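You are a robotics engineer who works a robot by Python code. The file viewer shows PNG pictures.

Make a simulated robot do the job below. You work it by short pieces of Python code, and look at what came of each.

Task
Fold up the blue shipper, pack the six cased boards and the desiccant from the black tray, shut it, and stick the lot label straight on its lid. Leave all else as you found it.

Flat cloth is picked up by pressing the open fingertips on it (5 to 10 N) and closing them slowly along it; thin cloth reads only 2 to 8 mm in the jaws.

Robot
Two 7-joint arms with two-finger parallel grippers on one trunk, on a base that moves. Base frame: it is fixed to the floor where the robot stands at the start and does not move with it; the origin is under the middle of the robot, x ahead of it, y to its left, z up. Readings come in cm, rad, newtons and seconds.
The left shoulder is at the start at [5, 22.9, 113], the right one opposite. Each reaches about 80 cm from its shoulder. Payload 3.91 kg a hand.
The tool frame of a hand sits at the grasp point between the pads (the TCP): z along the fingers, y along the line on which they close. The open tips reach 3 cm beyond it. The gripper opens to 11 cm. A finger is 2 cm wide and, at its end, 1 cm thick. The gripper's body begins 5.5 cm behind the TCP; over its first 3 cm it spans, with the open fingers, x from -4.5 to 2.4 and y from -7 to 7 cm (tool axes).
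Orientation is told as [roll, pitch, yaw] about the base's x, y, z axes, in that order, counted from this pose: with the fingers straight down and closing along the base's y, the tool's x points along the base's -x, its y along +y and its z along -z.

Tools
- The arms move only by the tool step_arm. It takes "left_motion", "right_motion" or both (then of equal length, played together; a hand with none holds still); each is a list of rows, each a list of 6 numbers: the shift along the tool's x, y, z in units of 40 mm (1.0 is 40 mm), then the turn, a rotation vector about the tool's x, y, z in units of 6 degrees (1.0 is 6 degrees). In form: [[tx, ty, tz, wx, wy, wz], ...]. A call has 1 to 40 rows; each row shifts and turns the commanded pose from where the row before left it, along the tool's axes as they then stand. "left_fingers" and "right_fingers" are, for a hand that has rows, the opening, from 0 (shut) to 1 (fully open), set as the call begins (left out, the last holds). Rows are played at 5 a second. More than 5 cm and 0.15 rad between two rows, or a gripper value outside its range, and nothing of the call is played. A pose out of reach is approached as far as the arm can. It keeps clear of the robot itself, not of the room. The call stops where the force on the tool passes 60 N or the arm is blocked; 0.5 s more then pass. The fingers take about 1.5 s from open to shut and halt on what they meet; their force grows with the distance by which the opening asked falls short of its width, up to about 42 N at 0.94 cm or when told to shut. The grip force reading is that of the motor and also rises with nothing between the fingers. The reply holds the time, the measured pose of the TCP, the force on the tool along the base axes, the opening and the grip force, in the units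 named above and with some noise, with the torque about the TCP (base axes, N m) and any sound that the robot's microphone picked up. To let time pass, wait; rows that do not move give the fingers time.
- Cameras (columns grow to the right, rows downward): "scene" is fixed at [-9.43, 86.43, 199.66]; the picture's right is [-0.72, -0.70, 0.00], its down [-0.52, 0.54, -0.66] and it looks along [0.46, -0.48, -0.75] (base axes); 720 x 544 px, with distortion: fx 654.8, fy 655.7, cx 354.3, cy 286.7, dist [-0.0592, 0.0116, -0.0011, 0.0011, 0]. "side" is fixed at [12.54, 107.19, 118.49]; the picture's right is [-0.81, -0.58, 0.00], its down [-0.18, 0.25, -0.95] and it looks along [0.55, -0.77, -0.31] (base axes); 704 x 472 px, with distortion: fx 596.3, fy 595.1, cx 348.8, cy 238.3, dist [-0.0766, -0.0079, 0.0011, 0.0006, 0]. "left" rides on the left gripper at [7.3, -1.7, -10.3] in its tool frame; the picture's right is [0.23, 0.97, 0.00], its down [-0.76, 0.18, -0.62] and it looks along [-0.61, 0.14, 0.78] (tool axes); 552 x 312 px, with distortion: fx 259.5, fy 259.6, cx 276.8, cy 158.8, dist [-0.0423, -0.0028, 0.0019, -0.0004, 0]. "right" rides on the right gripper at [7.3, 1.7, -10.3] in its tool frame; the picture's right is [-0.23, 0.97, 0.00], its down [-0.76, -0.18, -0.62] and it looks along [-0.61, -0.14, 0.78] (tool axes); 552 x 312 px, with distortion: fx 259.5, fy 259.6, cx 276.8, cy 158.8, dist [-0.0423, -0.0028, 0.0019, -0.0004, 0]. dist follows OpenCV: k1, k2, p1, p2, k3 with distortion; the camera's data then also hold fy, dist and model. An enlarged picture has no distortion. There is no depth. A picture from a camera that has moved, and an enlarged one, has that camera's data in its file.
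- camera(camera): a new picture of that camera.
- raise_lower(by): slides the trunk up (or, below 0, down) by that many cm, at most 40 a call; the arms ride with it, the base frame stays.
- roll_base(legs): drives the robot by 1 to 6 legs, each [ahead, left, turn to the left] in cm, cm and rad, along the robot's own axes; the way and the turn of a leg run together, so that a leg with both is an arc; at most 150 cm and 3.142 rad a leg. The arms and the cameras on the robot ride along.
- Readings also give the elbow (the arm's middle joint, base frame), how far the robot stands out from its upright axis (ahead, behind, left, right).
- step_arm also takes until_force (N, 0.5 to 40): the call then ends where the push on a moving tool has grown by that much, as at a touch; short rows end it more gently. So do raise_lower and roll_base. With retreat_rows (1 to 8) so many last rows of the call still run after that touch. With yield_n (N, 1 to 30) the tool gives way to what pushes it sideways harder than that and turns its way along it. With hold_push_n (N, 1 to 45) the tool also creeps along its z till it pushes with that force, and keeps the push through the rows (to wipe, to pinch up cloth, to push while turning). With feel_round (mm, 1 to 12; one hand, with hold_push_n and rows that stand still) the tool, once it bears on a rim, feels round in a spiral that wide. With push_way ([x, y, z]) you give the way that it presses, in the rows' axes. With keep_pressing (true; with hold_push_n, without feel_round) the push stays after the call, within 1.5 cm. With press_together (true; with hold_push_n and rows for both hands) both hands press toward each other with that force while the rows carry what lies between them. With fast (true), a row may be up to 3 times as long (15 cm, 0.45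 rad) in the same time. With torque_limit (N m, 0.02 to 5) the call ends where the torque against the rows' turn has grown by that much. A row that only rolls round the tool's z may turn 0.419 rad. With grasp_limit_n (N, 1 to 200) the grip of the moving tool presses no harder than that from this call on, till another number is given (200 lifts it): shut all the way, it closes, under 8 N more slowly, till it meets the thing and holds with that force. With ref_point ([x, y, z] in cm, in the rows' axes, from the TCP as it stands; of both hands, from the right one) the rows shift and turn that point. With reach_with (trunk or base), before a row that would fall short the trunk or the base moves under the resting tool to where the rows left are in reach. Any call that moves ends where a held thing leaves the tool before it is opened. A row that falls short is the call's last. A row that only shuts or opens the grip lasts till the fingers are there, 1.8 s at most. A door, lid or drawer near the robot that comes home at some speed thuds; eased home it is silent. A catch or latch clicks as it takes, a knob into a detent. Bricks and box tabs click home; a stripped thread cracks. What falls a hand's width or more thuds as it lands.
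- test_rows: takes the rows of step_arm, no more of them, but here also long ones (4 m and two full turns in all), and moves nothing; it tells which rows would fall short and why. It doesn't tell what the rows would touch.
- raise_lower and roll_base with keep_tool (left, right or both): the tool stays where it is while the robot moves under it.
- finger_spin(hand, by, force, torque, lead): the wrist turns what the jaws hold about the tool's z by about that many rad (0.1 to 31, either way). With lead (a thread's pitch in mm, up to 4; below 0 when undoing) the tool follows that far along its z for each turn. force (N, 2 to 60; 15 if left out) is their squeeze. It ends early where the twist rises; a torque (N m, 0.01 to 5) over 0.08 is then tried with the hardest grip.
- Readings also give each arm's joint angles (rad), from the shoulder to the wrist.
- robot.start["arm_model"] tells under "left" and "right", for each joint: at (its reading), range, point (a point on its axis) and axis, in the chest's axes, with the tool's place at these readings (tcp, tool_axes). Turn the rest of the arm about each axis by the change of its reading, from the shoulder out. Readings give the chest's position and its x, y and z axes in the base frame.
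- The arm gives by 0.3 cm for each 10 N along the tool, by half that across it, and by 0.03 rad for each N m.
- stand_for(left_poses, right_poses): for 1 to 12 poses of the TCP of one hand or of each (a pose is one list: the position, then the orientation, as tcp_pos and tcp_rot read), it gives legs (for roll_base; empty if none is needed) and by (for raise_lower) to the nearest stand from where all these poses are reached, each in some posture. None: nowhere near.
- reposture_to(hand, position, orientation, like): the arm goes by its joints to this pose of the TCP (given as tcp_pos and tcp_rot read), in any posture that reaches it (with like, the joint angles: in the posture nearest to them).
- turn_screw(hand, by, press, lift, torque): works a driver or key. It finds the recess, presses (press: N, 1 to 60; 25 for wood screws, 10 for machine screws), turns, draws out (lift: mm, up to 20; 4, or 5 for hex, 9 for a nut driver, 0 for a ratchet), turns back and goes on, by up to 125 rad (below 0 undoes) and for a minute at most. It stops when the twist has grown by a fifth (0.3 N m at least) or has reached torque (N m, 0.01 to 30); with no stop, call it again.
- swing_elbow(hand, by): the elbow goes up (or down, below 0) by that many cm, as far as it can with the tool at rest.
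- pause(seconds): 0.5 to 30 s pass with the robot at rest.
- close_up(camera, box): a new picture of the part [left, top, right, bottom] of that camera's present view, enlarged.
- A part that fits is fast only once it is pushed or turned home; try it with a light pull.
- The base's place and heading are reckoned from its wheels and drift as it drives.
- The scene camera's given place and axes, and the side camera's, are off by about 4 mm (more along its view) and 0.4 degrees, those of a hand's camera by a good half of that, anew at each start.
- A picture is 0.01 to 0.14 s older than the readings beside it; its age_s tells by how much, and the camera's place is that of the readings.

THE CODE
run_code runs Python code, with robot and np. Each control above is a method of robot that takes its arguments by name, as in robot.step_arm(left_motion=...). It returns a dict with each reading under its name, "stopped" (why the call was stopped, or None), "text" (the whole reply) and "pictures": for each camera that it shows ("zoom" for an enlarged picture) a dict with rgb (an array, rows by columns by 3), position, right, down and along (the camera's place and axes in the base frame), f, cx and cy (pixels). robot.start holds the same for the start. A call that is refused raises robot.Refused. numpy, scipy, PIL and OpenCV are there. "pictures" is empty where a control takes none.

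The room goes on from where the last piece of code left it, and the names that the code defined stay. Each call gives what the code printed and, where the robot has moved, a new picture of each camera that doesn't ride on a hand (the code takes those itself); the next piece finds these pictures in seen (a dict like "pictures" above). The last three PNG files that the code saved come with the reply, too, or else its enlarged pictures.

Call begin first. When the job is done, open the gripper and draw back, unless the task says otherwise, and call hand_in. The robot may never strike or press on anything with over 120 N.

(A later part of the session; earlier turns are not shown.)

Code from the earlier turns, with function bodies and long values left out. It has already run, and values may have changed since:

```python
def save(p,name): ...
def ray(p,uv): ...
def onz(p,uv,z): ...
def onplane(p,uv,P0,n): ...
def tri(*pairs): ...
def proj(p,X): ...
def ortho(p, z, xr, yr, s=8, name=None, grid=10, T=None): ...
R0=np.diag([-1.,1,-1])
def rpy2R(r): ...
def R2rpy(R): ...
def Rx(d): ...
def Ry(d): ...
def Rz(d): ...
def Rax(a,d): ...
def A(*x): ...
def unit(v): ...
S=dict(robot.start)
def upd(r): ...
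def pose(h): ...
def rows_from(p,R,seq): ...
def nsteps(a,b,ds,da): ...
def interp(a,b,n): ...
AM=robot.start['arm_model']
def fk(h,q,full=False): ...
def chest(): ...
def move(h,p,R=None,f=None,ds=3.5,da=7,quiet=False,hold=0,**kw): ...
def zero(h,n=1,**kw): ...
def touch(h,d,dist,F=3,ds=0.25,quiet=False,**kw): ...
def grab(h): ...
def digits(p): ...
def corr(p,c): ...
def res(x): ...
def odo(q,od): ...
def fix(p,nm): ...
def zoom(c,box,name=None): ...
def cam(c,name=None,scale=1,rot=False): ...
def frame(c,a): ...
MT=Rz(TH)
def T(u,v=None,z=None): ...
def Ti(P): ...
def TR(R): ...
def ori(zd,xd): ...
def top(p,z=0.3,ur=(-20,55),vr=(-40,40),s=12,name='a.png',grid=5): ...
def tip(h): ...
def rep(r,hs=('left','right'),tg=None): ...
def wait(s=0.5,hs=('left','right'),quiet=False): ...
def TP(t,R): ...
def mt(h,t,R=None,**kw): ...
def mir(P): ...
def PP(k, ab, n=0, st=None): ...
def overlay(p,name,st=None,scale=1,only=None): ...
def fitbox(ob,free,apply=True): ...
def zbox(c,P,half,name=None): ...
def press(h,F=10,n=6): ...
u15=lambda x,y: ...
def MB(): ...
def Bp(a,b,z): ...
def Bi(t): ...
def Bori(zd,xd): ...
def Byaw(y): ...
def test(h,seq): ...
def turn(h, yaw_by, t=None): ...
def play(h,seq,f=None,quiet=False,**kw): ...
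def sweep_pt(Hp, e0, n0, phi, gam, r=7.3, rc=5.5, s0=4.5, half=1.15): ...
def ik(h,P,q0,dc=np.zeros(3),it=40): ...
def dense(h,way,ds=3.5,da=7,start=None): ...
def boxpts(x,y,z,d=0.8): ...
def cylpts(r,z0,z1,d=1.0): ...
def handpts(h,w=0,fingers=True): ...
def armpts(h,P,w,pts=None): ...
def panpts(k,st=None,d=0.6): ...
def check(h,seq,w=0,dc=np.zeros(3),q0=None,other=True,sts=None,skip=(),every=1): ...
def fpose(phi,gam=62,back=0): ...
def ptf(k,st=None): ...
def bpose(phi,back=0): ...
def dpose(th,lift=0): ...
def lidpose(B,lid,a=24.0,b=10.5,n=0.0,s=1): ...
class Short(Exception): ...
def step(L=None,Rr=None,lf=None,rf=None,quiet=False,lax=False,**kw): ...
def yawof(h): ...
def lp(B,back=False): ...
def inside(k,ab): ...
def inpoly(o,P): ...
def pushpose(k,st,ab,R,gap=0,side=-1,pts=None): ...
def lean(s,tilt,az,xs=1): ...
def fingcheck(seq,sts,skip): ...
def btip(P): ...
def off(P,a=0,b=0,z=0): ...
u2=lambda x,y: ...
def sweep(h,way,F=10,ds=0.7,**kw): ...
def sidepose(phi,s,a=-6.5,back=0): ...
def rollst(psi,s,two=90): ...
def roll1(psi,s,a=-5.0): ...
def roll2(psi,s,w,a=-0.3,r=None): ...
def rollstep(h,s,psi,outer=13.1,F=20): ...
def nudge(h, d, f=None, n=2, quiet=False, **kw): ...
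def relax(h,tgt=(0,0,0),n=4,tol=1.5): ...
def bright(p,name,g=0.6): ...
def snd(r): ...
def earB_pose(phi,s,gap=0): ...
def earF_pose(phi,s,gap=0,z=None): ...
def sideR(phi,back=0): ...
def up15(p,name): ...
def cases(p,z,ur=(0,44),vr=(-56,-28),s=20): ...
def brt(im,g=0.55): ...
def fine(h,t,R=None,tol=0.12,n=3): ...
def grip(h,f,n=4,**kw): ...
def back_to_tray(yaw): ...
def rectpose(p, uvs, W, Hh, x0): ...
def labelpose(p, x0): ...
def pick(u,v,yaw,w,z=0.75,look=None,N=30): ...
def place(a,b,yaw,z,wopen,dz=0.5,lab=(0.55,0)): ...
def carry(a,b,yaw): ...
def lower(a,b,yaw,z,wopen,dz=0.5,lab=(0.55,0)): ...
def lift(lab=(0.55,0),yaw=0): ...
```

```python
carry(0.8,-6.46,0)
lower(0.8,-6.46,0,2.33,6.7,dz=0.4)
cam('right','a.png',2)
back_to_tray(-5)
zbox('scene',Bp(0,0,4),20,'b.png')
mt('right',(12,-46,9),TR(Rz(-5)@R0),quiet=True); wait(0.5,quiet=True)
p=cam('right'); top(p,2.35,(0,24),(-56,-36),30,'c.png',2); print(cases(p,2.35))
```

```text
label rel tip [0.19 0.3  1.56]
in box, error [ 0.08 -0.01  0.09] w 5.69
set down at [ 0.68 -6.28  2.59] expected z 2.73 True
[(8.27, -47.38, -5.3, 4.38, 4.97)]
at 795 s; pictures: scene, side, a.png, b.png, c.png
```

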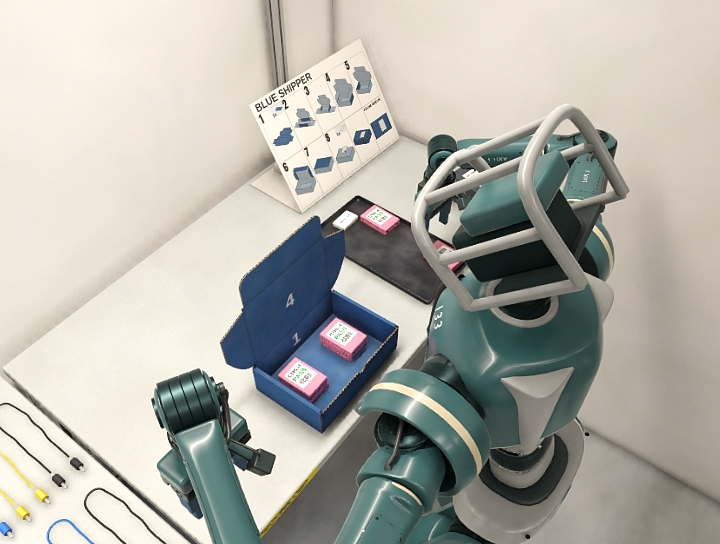

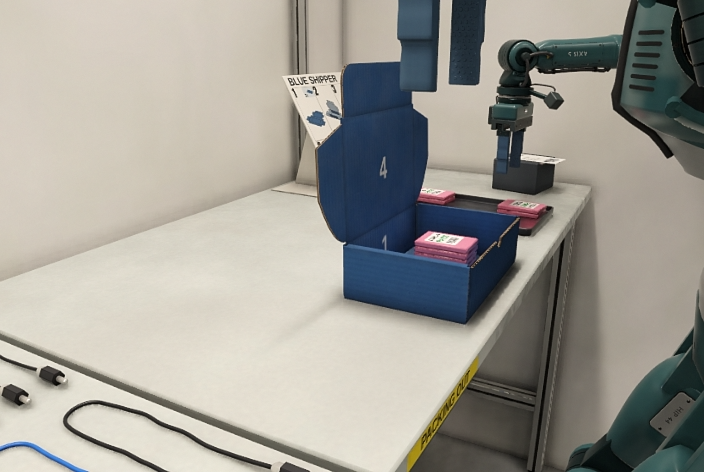

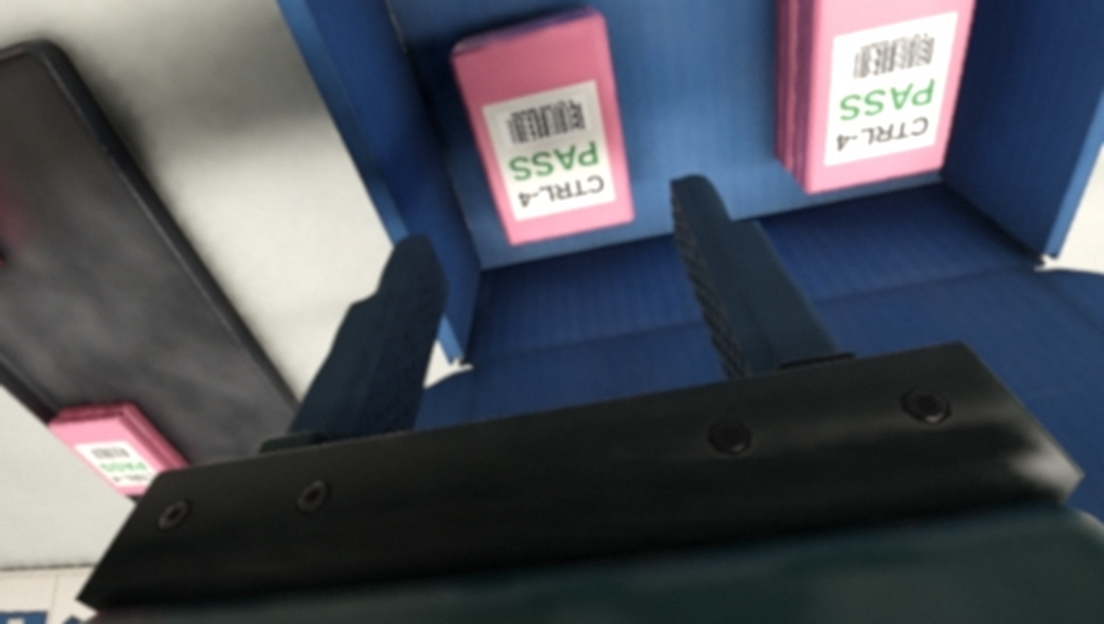

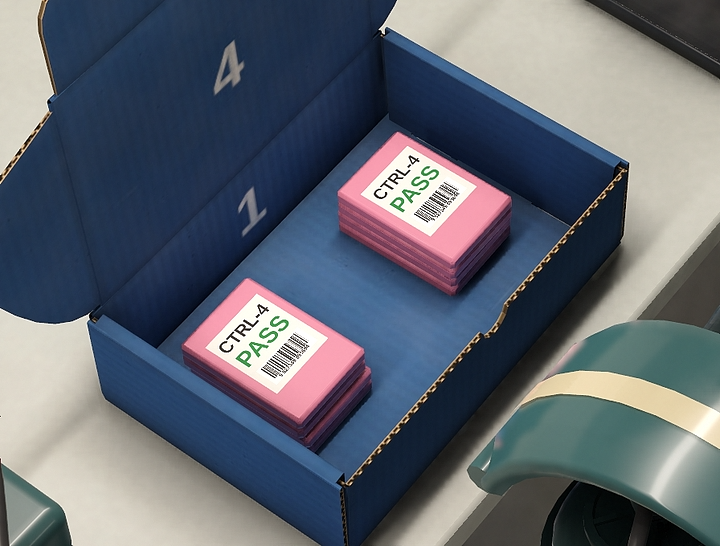

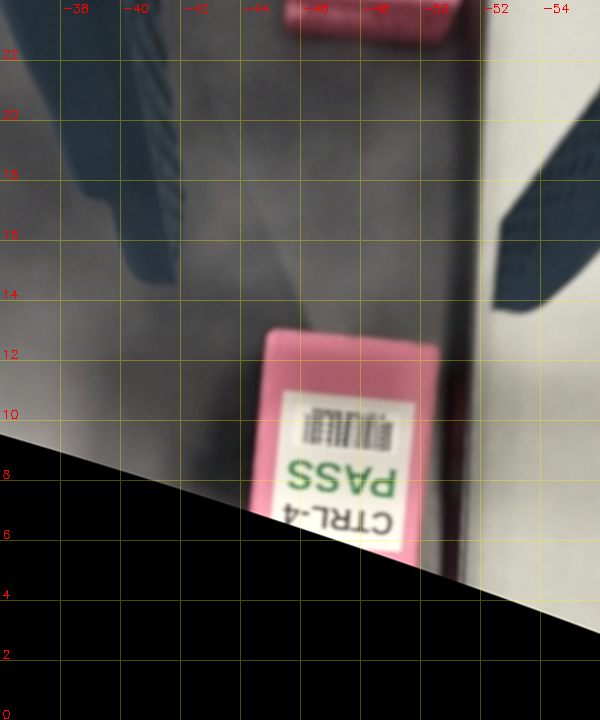

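```python
def shove(u,v,yaw,d,w=6.9,z=1.8):
    R=TR(Rz(yaw)@R0)
    play('right',dense('right',[TP(A(u,v,8),R),TP(A(u,v,3.3),R)],ds=2.5,da=6),f=w/11,quiet=True)
    print('err',fine('right',(u,v,3.2),R))
    r=touch('right',(0,0,-1),tip('right')[2]-z,F=3,ds=0.15,quiet=True); rep(r,['right'])
    if r.get('stopped'): raise Short('touch')
    r=play('right',dense('right',[TP(A(u,v,z)+np.array(d),R)],ds=0.25),until_force=4,quiet=True); rep(r,['right'])
    if r.get('stopped'): raise Short('touch')
    e=Rz(yaw)@A(0,-(w-5.7)/2,0)
    t=tip('right')+e
    play('right',dense('right',[TP(t,R),TP(t+A(0,0,5),R)],ds=1),quiet=True); wait(0.5,quiet=True)
shove(8.85,-47.45,-5.4,(0.3,3.1,0))
p=cam('right','a.png',2); print(cases(p,2.35),tip('right'))
```

```text
err [0.01 0.03 0.  ]
R tip [  8.78 -47.45   1.71] z [-0.  0. -1.] F [-0.5 -0.4 -1.4] w 6.9 0.1 
R tip [  9.14 -44.39   1.93] z [ 0. -0. -1.] F [ 0.1 -0.1  0.2] w 6.9 0.0 
[(8.57, -44.86, -5.4, 4.36, 4.94)] [  8.99 -45.04   7.1 ]
at 805 s; pictures: scene, side, a.png
```

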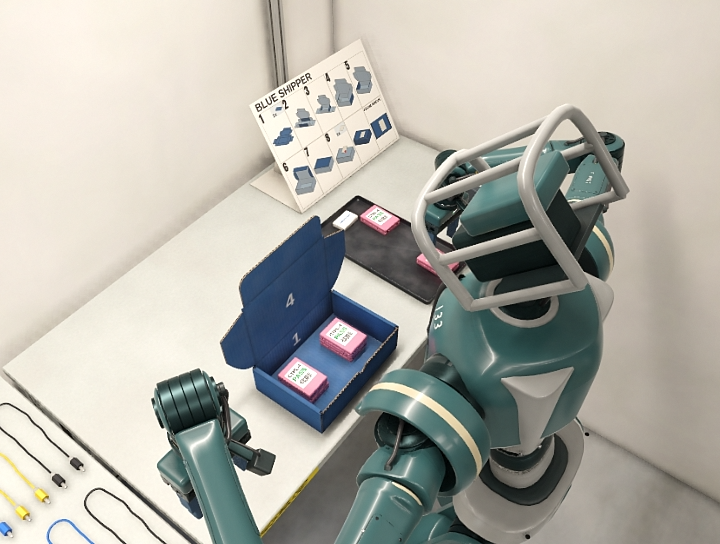

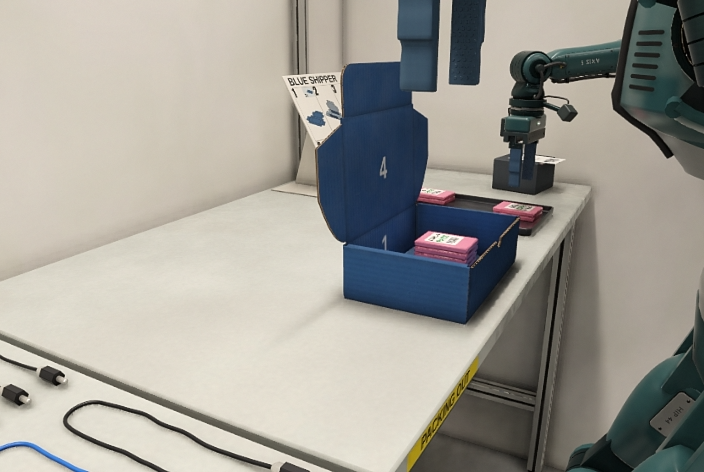

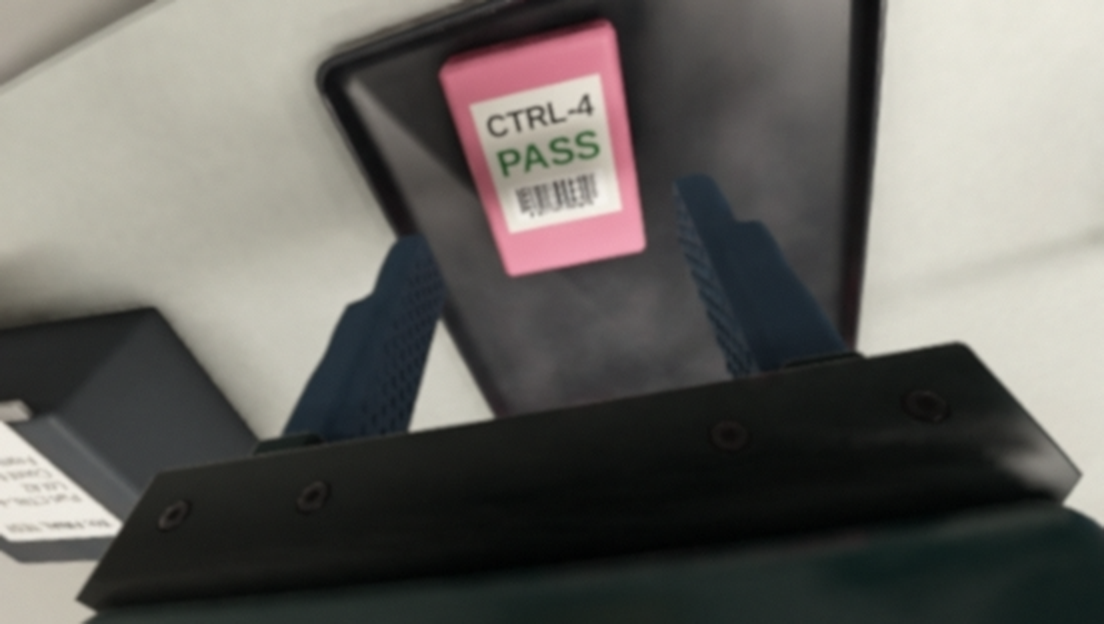

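```python
pick(9.15,-44.91,-5.4,6.8,z=0.8,N=35)
lift(lab=(-0.55,0),yaw=-5.4)
assert 5.5<S['right_grip_width']<5.8
carry(0.7,6.72,0)
lower(0.7,6.72,0,4.25,6.7,dz=0.4,lab=(-0.55,0))
cam('right','a.png',2)
back_to_tray(-5)
zbox('scene',Bp(0,0,4),20,'b.png')
mt('right',(27,-47,9),TR(Rz(-5)@R0),quiet=True); wait(0.5)
p=cam('right'); top(p,2.35,(20,44),(-56,-36),30,'c.png',2); print(cases(p,2.35))
```

```text
above, error [ 0.14 -0.01  0.08]
R tip [  9.12 -45.08   0.65] z [-0.01 -0.   -1.  ] F [-0.6  0.1 -0.8] w 5.7 32.4 
tip [  9.12 -45.01   1.17] w 5.7 33.1 Fz -0.58 label rel (array([-0.51,  0.06,  1.89]), -5.5)
tip [  9.15 -45.     2.13] w 5.7 32.8 Fz -0.23 label rel (array([-0.67,  0.15,  1.69]), -5.6)
tip [  9.21 -44.95   4.53] w 5.7 32.3 Fz -0.8 label rel (array([-0.46,  0.21,  1.9 ]), -5.5)
label rel tip [-0.84  0.05  1.86]
in box, error [ 0.07  0.02 -0.12] w 5.7
set down at [0.58 6.65 4.44] expected z 4.65 True
  L tip [-2.1  33.82 29.92] meanF [ 0.06  0.11 -0.41] M [ 0.01  0.01 -0.01] w 7.51
  R tip [ 27.16 -46.79   9.08] meanF [ 0.22  0.15 -0.01] M [0.   0.02 0.01] w 6.7
[(29.04, -48.9, -4.8, 4.37, 4.95)]
at 841 s; pictures: scene, side, a.png, b.png, c.png
```

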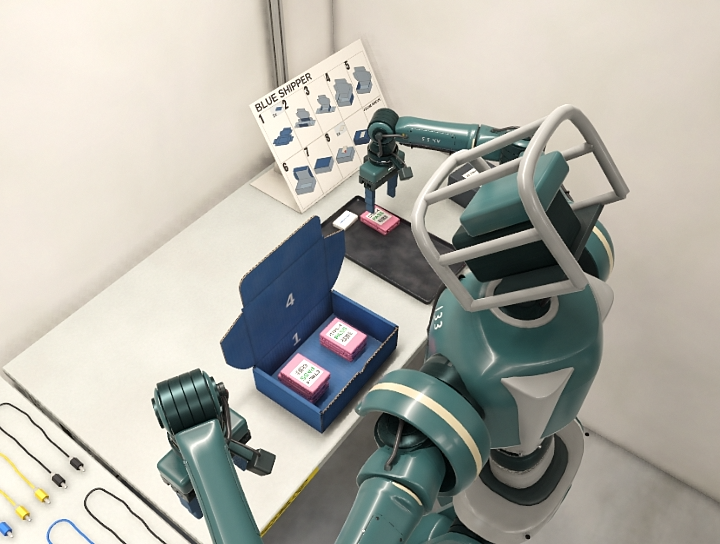

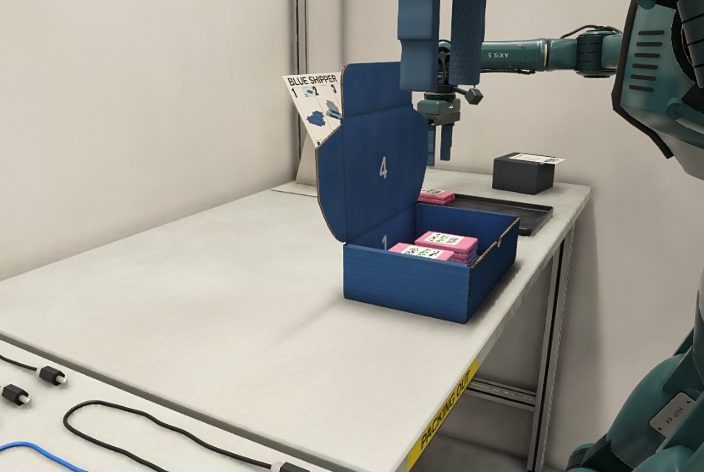

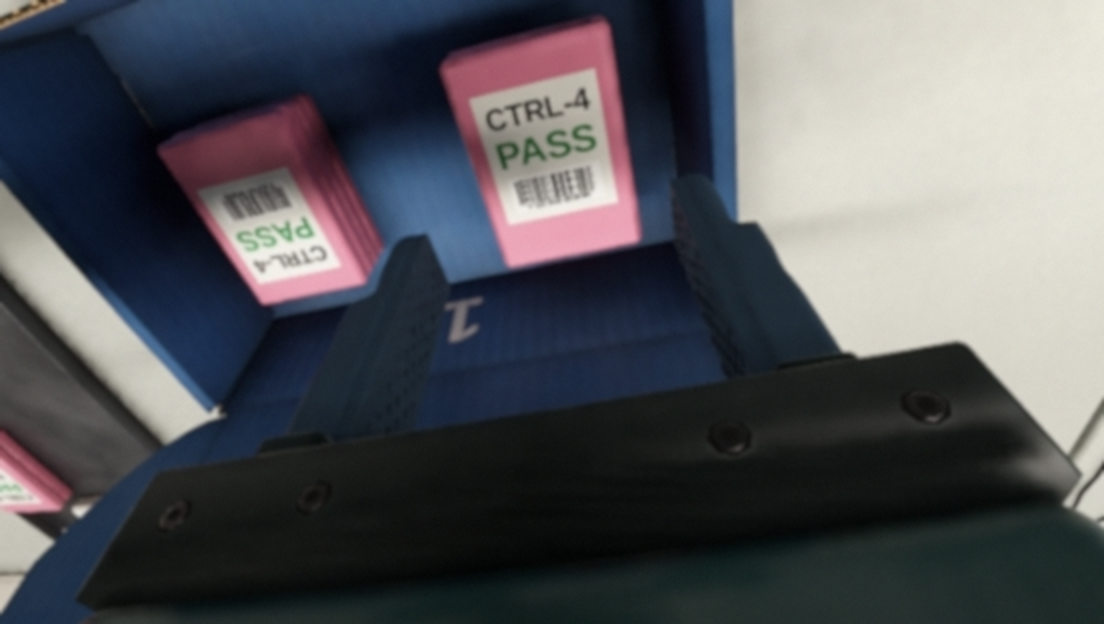

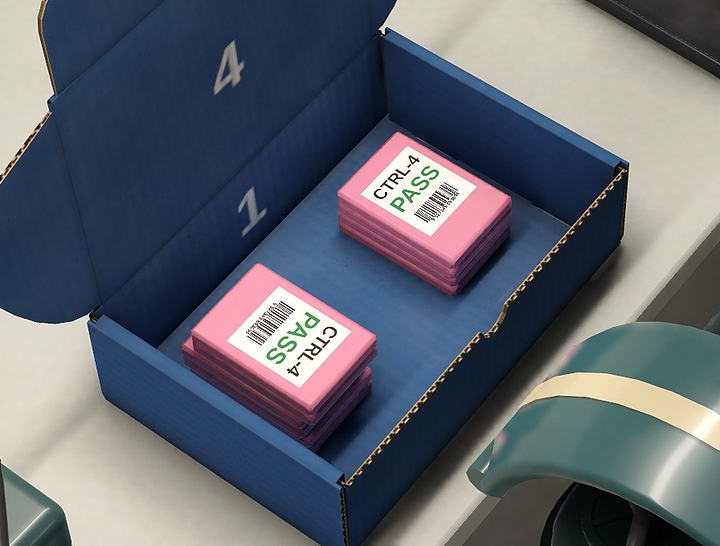

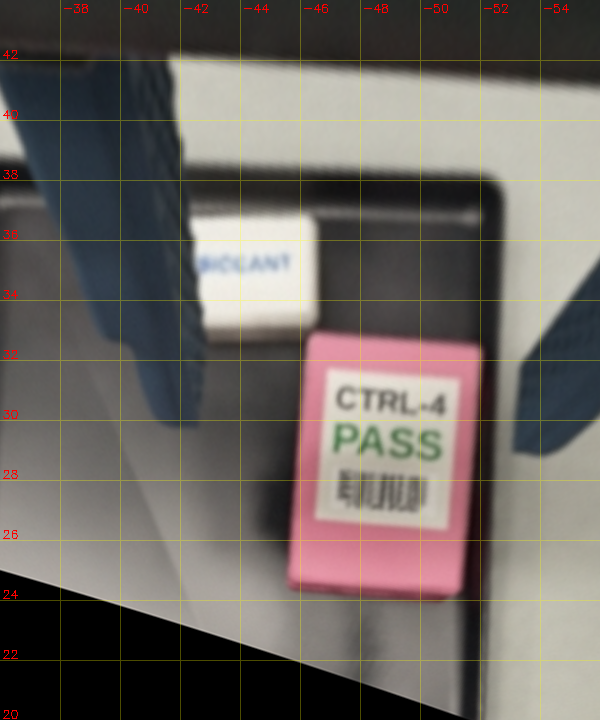

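```python
u,v,yaw=28.5,-48.85,-4.8; R=TR(Rz(yaw)@R0)
play('right',dense('right',[TP(A(u,v,8),R),TP(A(u,v,3.3),R)],ds=2.5,da=6),f=6.9/11,quiet=True)
print('err',fine('right',(u,v,3.2),R))
r=touch('right',(0,0,-1),tip('right')[2]-1.8,F=3,ds=0.15,quiet=True); rep(r,['right'])
assert not r.get('stopped')
rep(grip('right',0,7,grasp_limit_n=8),['right'])
t=tip('right')
r=play('right',dense('right',[TP(t+A(-0.5,0.8,0),R),TP(t+A(-4,4,0),R)],ds=0.3),until_force=4,quiet=True); rep(r,['right'])
grip('right',6.8/11,4)
t=tip('right'); play('right',dense('right',[TP(t+A(0,0,6),R)],ds=1),quiet=True); wait(0.5,quiet=True)
p=cam('right','a.png',2); print(cases(p,2.35),tip('right'))
```

```text
err [0.03 0.   0.05]
R tip [ 28.45 -49.     1.65] z [-0.   -0.01 -1.  ] F [-0.   0.6  0.4] w 6.92 0.1 
R tip [ 28.45 -49.     1.65] z [-0.   -0.01 -1.  ] F [ 0.6 -0.1 -0.6] w 5.71 10.6 
R tip [ 24.63 -45.03   1.66] z [ 0. -0. -1.] F [-0.2 -0.2  1.2] w 5.71 10.8 
[(34.79, -43.54, 1.2, 3.98, 5.84), (25.05, -44.86, -4.6, 4.36, 4.97)] [ 24.62 -44.83   7.75]
at 857 s; pictures: scene, side, a.png
```

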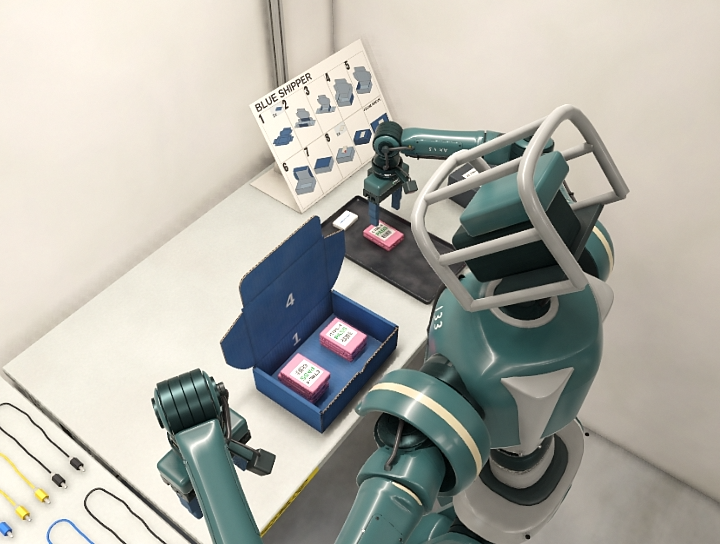

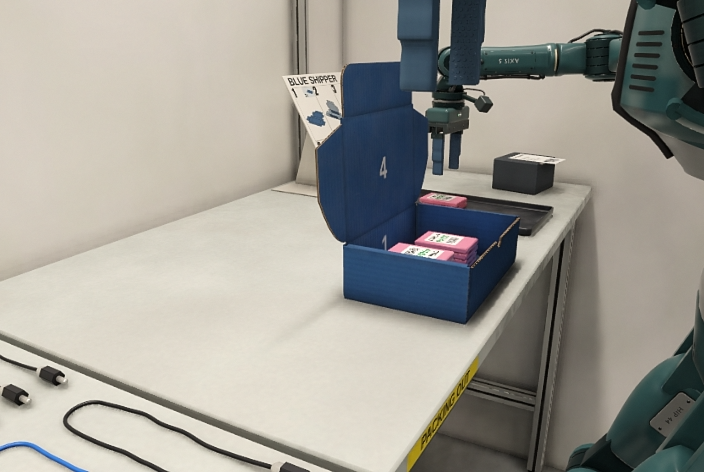

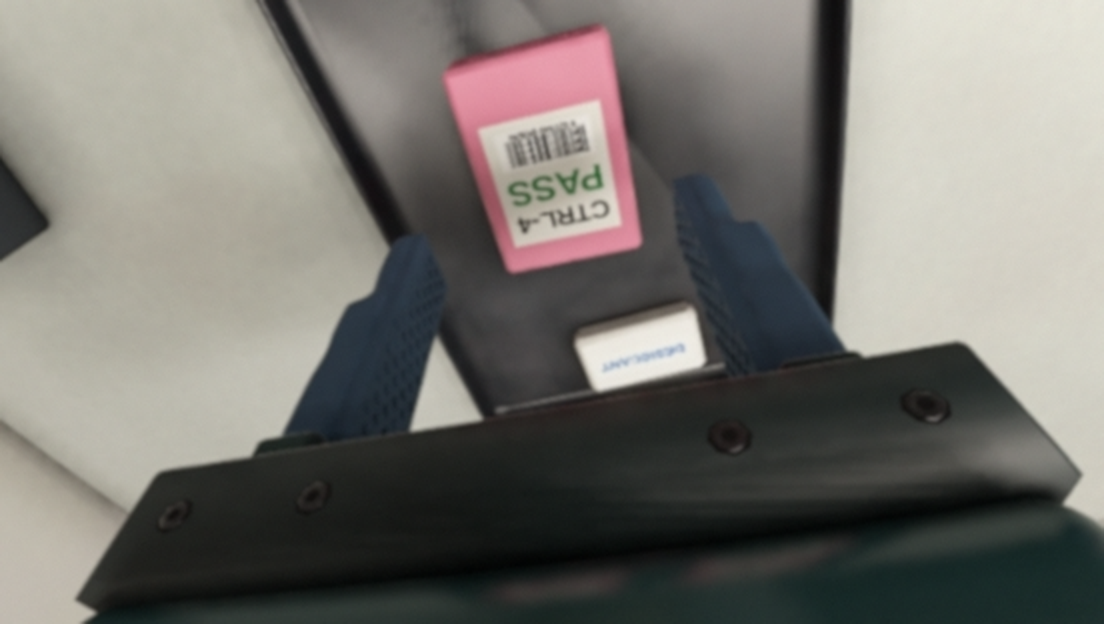

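```python
pick(24.55,-44.82,-4.6,6.8,z=0.8,N=35)
lift(yaw=-4.6)
assert 5.5<S['right_grip_width']<5.8
carry(0.75,-6.46,0)
lower(0.75,-6.46,0,4.2,6.7,dz=0.4)
back_to_tray(0)
zbox('scene',Bp(0,0,4),20,'b.png')
mt('right',(27,-43.5,8),TR(Rz(0)@R0),quiet=True); wait(0.5)
p=cam('right','a.png',2); top(p,1.5,(24,44),(-56,-32),30,'c.png',2)
R=TR(Rz(0)@R0)
test('right',[TP(A(35.2,-43.5,5),R),TP(A(35.2,-43.5,0.6),R)])
```

```text
above, error [-0.09 -0.28  0.16]
R tip [ 24.52 -45.25   0.82] z [ 0. -0. -1.] F [-0.5  0.1 -0.6] w 5.67 32.8 
tip [ 24.49 -45.02   1.33] w 5.67 33.2 Fz -0.28 label rel (array([ 0.49, -0.01,  1.55]), -4.1)
tip [ 24.77 -45.15   2.36] w 5.67 32.9 Fz -0.81 label rel (array([0.33, 0.11, 1.41]), -4.0)
tip [ 24.44 -44.92   4.79] w 5.67 32.7 Fz -0.61 label rel (array([0.52, 0.18, 1.56]), -4.1)
label rel tip [0.51 0.08 1.73]
in box, error [0.01 0.08 0.02] w 5.67
set down at [ 0.94 -6.29  4.36] expected z 4.6000000000000005 True
  L tip [-2.1  33.83 29.92] meanF [-0.24 -0.33 -0.12] M [ 0.01  0.01 -0.02] w 7.51
  R tip [ 26.95 -43.41   8.13] meanF [-0.06 -0.48  0.62] M [0.   0.01 0.01] w 6.68
right every row is in reach
at 892 s; pictures: scene, side, b.png, a.png, c.png
```

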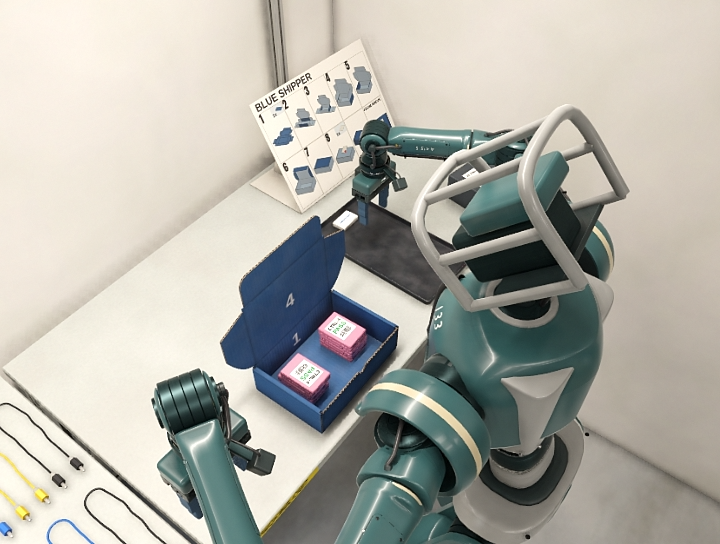

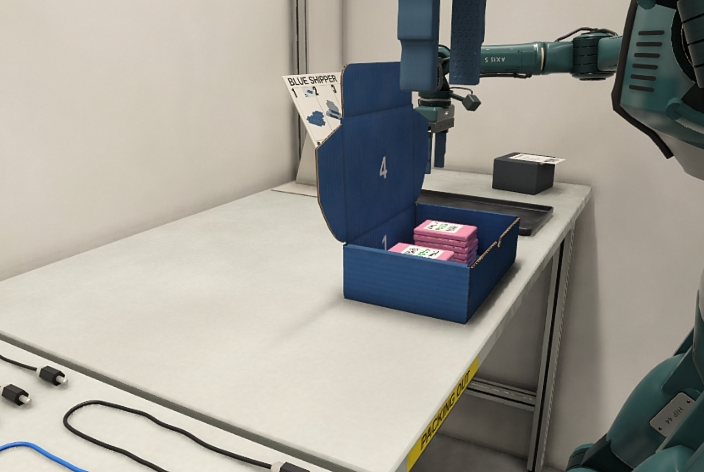

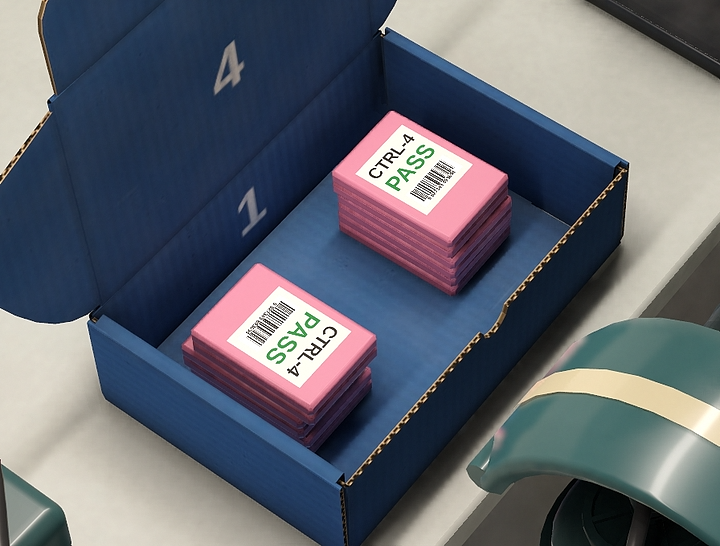

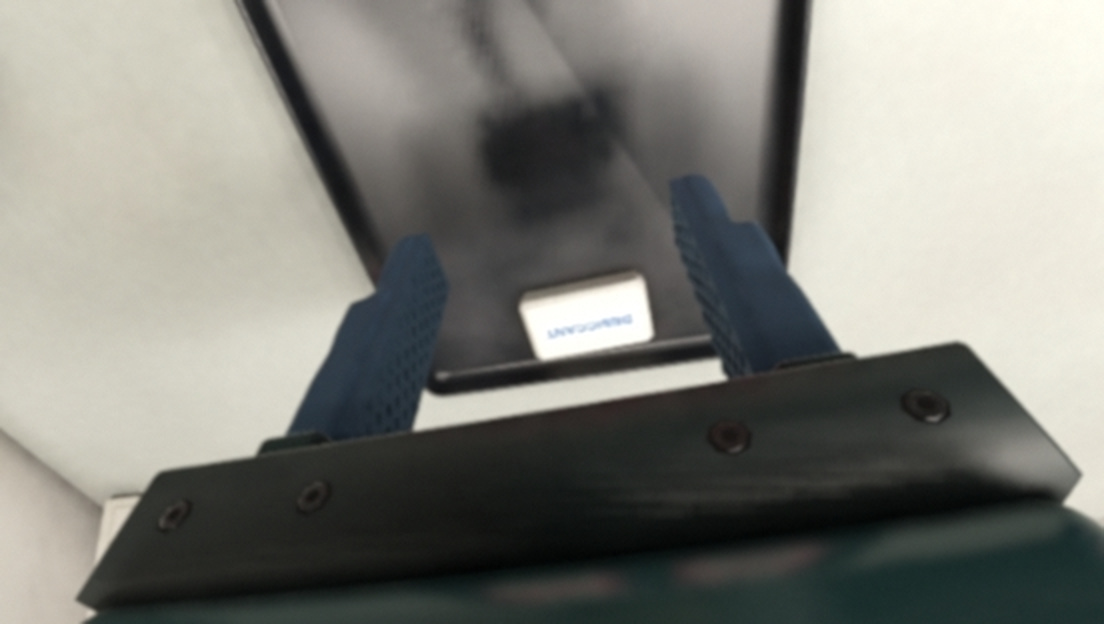

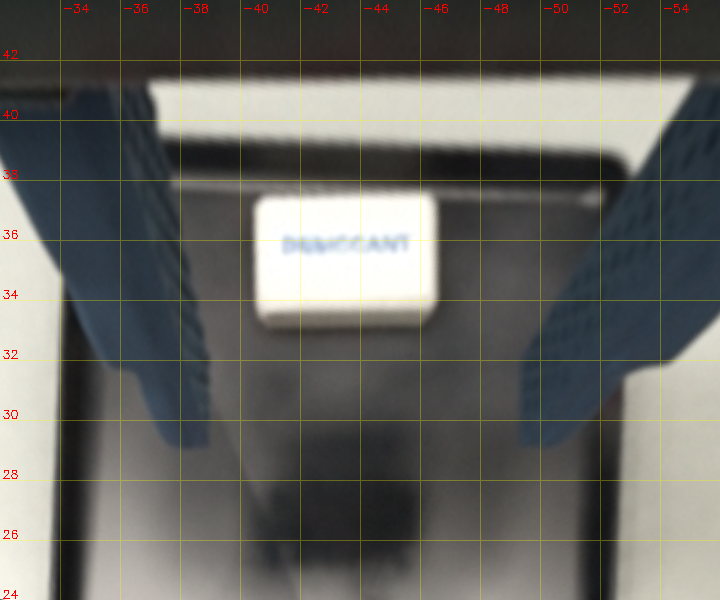

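```python
pick(35.55,-43.5,1,7.2,z=0.55,look='a.png',N=18)
lift(lab=None)
wait(0.5); cam('right','b.png',2); zbox('scene',A(35,-43,4),10,'c.png')
```

```text
above, error [ 0.1  0.1 -0.1]
SHORT [('right hand out of reach, approached as far as the arm can', 'row 6 (row 6: joint 7 at its end (1 is at the shoulder); short by 0.3 cm and 0.0 rad)')]
R tip [ 35.8  -43.54   1.88] z [ 0.   -0.01 -1.  ] F [-0.2  0.3 -0.9] w 0.01 0.0 
tip [ 35.67 -43.22   2.41] w 0.01 0.0 Fz 0.04 label rel None
tip [ 35.78 -43.37   3.39] w 0.01 0.2 Fz 0.03 label rel None
tip [ 35.62 -43.48   5.96] w 0.01 0.0 Fz 0.25 label rel None
  L tip [-2.09 33.82 29.92] meanF [-0.45  0.09  0.09] M [0.01 0.01 0.03] w 7.51
  R tip [ 35.62 -43.48   5.95] meanF [-0.14  0.01  0.03] M [-0.01  0.    0.01] w 0.01
at 908 s; pictures: scene, side, a.png, b.png, c.png
```

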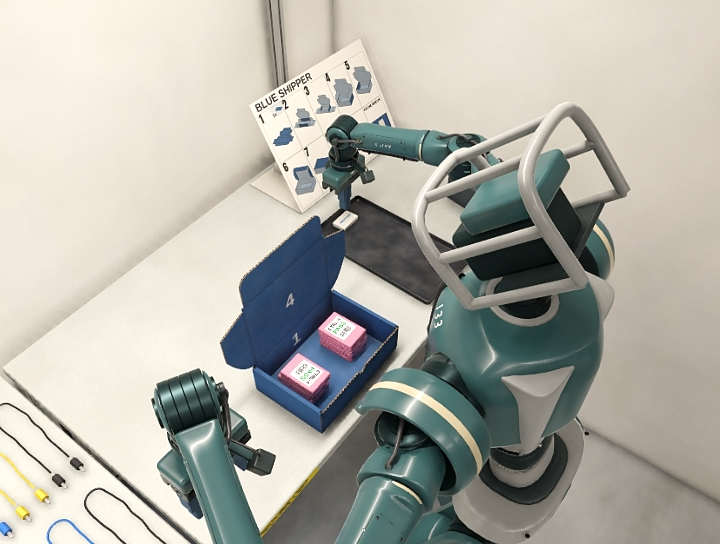

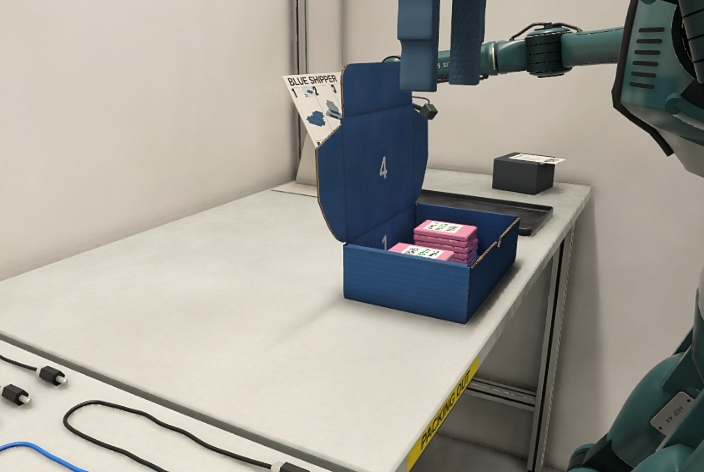

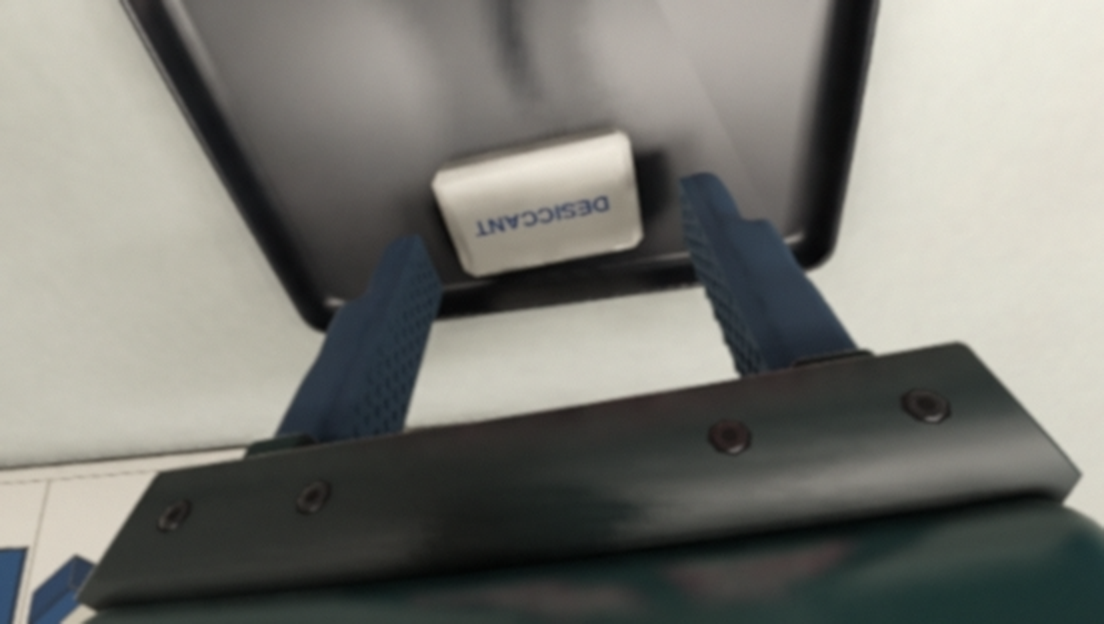

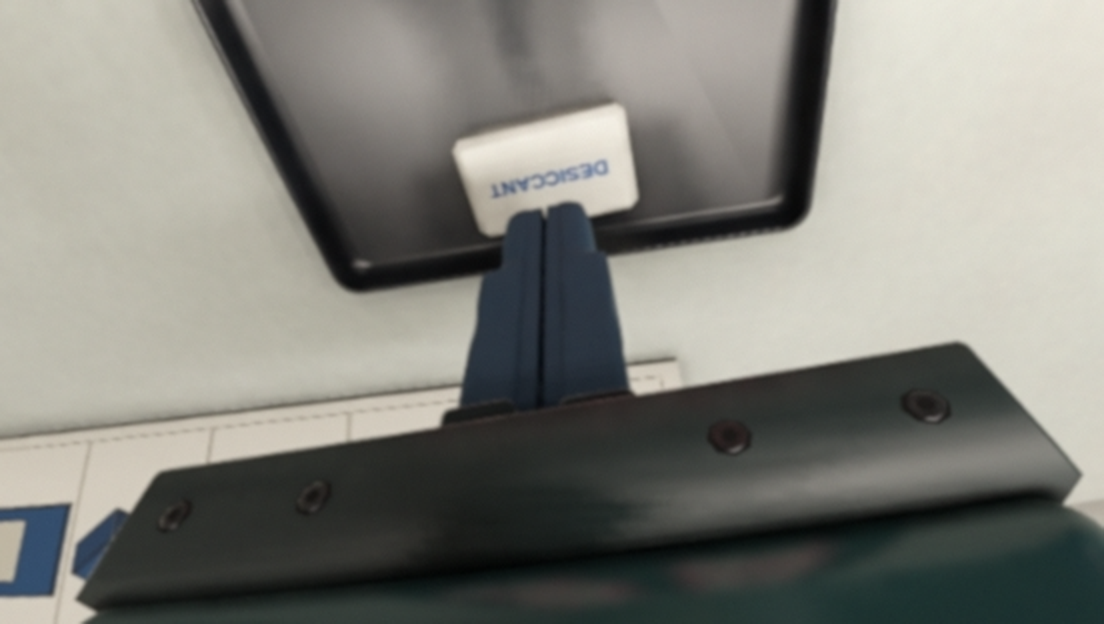

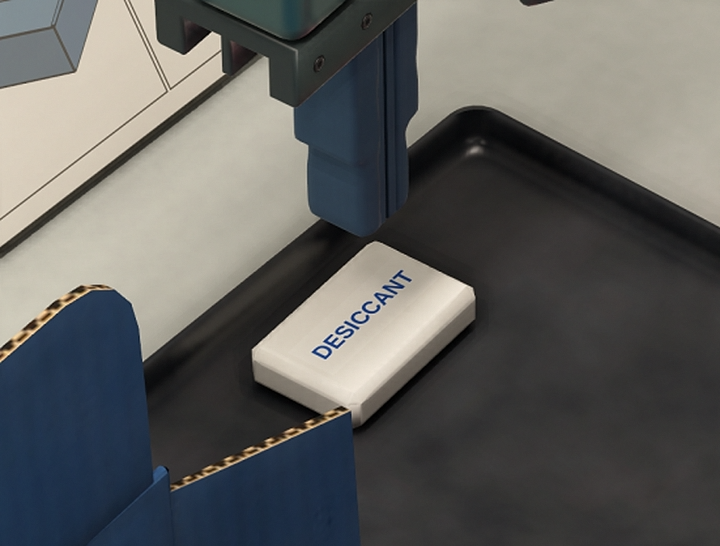

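```python
print(S['right_joint angles'],AM['right']['range'],Ti(S['right_elbow']) if 'right_elbow' in S else [k for k in S])
print(Ti(chest()[0]))
for yaw,tl in((1,0),(-8,0),(1,10),(1,-10)):
    R=TR(Rz(yaw)@Ry(tl)@R0); print(yaw,tl,R[:,2]@MT)
    seq=dense('right',[TP(A(35.5,-43.5,5),R),TP(A(35.5,-43.5,0.5),R)],ds=0.5)
    test('right',seq); check('right',seq,7,other=False,every=10)
```

```text
[1.464, 0.576, -1.623, 0.752, -1.559, 1.429, -2.981] [[-1.15192, 2.96706], [-0.40143, 2.56563], [-2.56563, 2.56563], [0.03491, 2.51327], [-2.86234, 2.86234], [-2.00713, 2.00713], [-3.00197, 3.00197]] [  5.98 -46.71  32.24]
[-25.85  -8.27  35.13]
1 0 [ 0.  0. -1.]
right every row is in reach
right 11 {'err': (0.0, 10), 'ang': (2.0, 10), 'marg': (0.0, 2, 7), 'other': (99,), 'table': (0.5, 10), 'body': (16.0, 0, 'wR')} q [ 1.36  0.52 -1.6   0.65 -1.57  1.34 -3.  ]
-8 0 [ 0.  0. -1.]
right every row is in reach
right 11 {'err': (0.0, 10), 'ang': (0.0, 10), 'marg': (0.09, 0, 7), 'other': (99,), 'table': (0.5, 10), 'body': (14.9, 10, 'wR')} q [ 1.37  0.52 -1.62  0.65 -1.56  1.34 -2.88]
1 10 [-0.17 -0.   -0.98]
right right hand would fall short: row 2, 3, 8 (row 2: joint 7 at its end (1 is at the shoulder); short by 0.4 cm and 0.052 rad; no clear posture reaches the last pose from here; it does with the base 10.0 cm ahead and 0.0 to the left; it does with the tool turned by [0.07, -0.524, 0.0] rad about the base axes; with reach_with the robot looks for a place from which the rows are in reach)
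right 12 {'err': (1.9, 11), 'ang': (12.2, 11), 'marg': (0.0, 0, 7), 'other': (99,), 'table': (0.3, 11), 'body': (16.2, 0, 'wR')} q [ 1.36  0.38 -1.59  0.37 -1.55  1.52 -2.95]
1 -10 [ 0.17  0.   -0.98]
right every row is in reach
right 12 {'err': (0.0, 11), 'ang': (0.0, 11), 'marg': (0.07, 0, 7), 'other': (99,), 'table': (0.3, 11), 'body': (15.6, 10, 'wR')} q [ 1.38  0.71 -1.68  0.99 -1.62  1.13 -2.85]
at 908 s; pictures: scene, side
```

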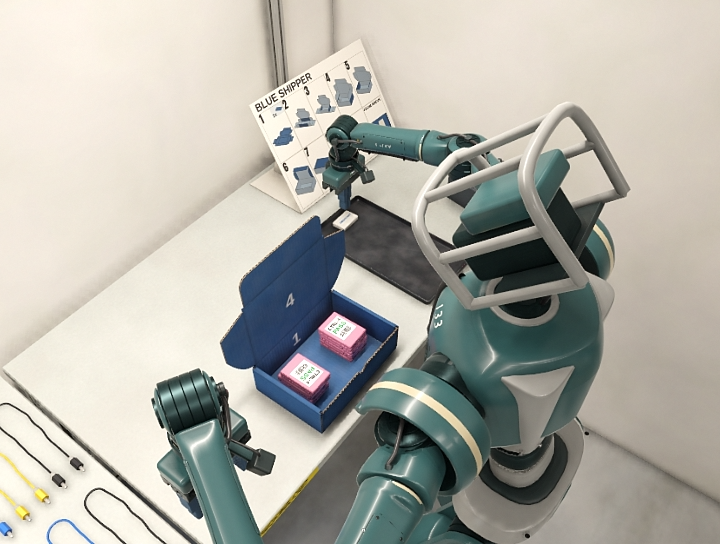

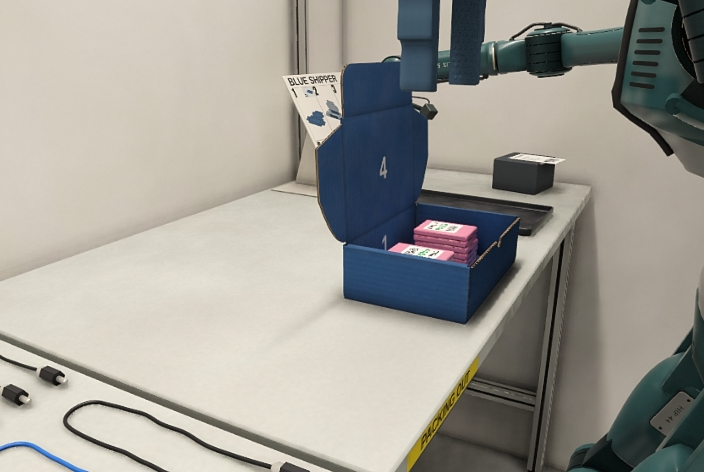

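```python
grip('right',7.6/11,5)
pick(35.45,-43.5,-6,7.6,z=0.55,N=18)
print(S['right_joint angles'])
assert S['right_grip_width']>5
lift(lab=None)
wait(0.5); cam('right','b.png',2); zbox('scene',A(35,-43,4),10,'c.png')
```

```text
above, error [ 0.03 -0.17  0.04]
R tip [ 35.41 -43.44   0.59] z [ 0.01  0.   -1.  ] F [-0.7  0.2  0.6] w 6.15 16.6 
[1.401, 0.536, -1.712, 0.67, -1.482, 1.311, -2.906]
tip [ 35.5  -43.44   0.87] w 6.15 15.8 Fz -0.31 label rel None
tip [ 35.46 -43.42   2.02] w 6.15 16.4 Fz -0.26 label rel None
tip [ 35.47 -43.38   4.49] w 6.15 16.1 Fz -0.19 label rel None
  L tip [-2.09 33.82 29.92] meanF [-0.78 -0.15 -0.05] M [0.   0.03 0.01] w 7.51
  R tip [ 35.46 -43.37   4.49] meanF [-0.01 -0.09 -0.23] M [ 0.02 -0.03 -0.03] w 6.15
at 925 s; pictures: scene, side, b.png, c.png
```

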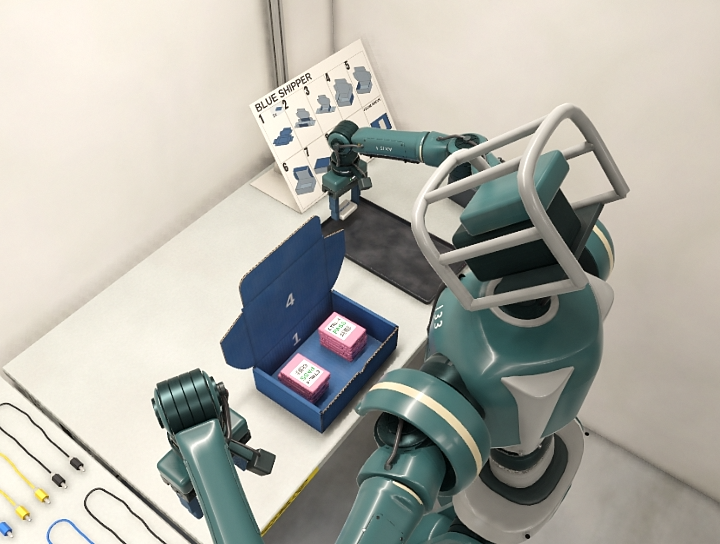

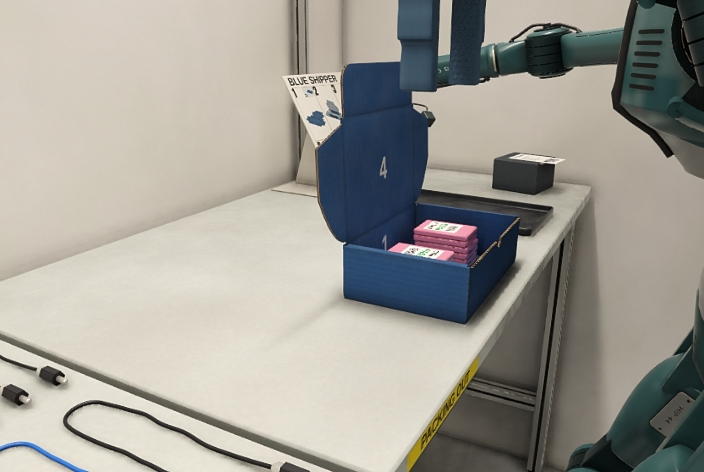

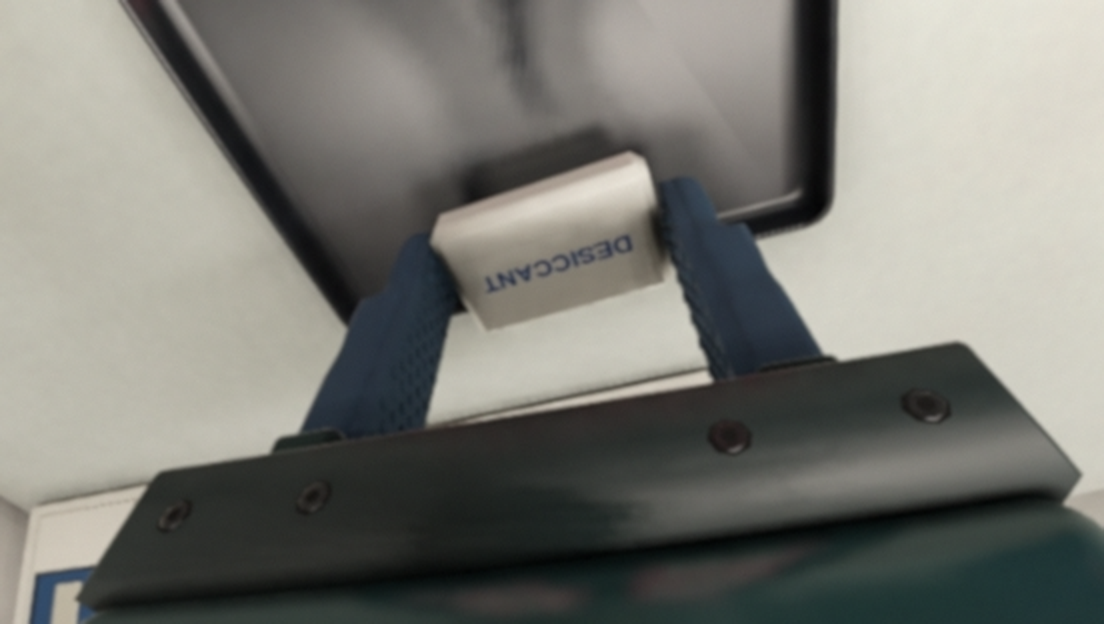

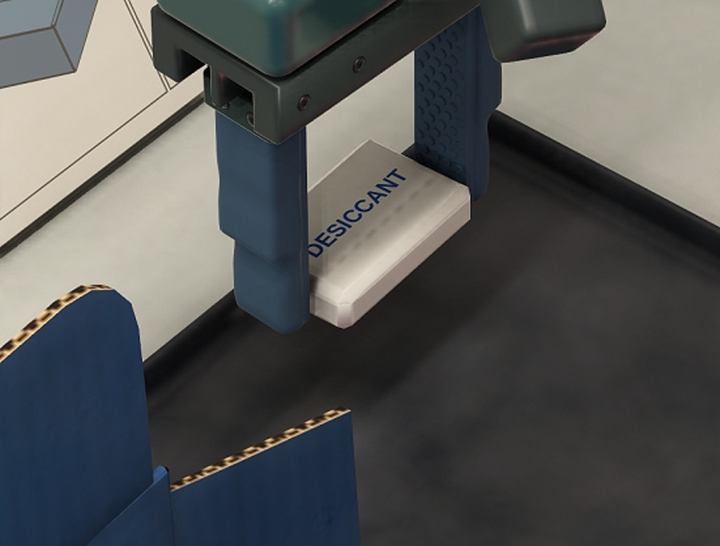

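```python
R=pose('right')[1]
way=[TP(A(33,-43.4,8),R),TP(A(20,-42,11.5),TR(Rz(-30)@R0)),TP(A(11.3,-38,11.5),Byaw(-93)),TP(Bp(-0.6,0.2,11.5),Byaw(-93)),TP(Bp(-0.6,0.2,0.6),Byaw(-93))]
seq=dense('right',way,ds=2,da=6); check('right',seq,7,every=2)
r=play('right',dense('right',way[:4],ds=2,da=6),quiet=True); rep(r,['right']); print(fine('right',Bp(-0.6,0.2,11.5),Byaw(-93)))
wait(0.5,quiet=True)
cam('right','a.png',2); zbox('scene',Bp(0,0,4),20,'b.png')
```

```text
right 43 {'err': (0.0, 42), 'ang': (0.0, 42), 'marg': (0.18, 0, 7), 'other': (27.8, 36), 'table': (0.6, 42), 'body': (1.9, 42, 'F')} q [ 1.44  0.19 -1.83  1.74 -1.75  1.32  0.05]
R tip [10.93 -6.42 11.45] z [ 0.  0. -1.] F [-1.5  0.8  0.7] w 6.15 16.1 
[-0.1  -0.15 -0.06]
at 935 s; pictures: scene, side, a.png, b.png
```

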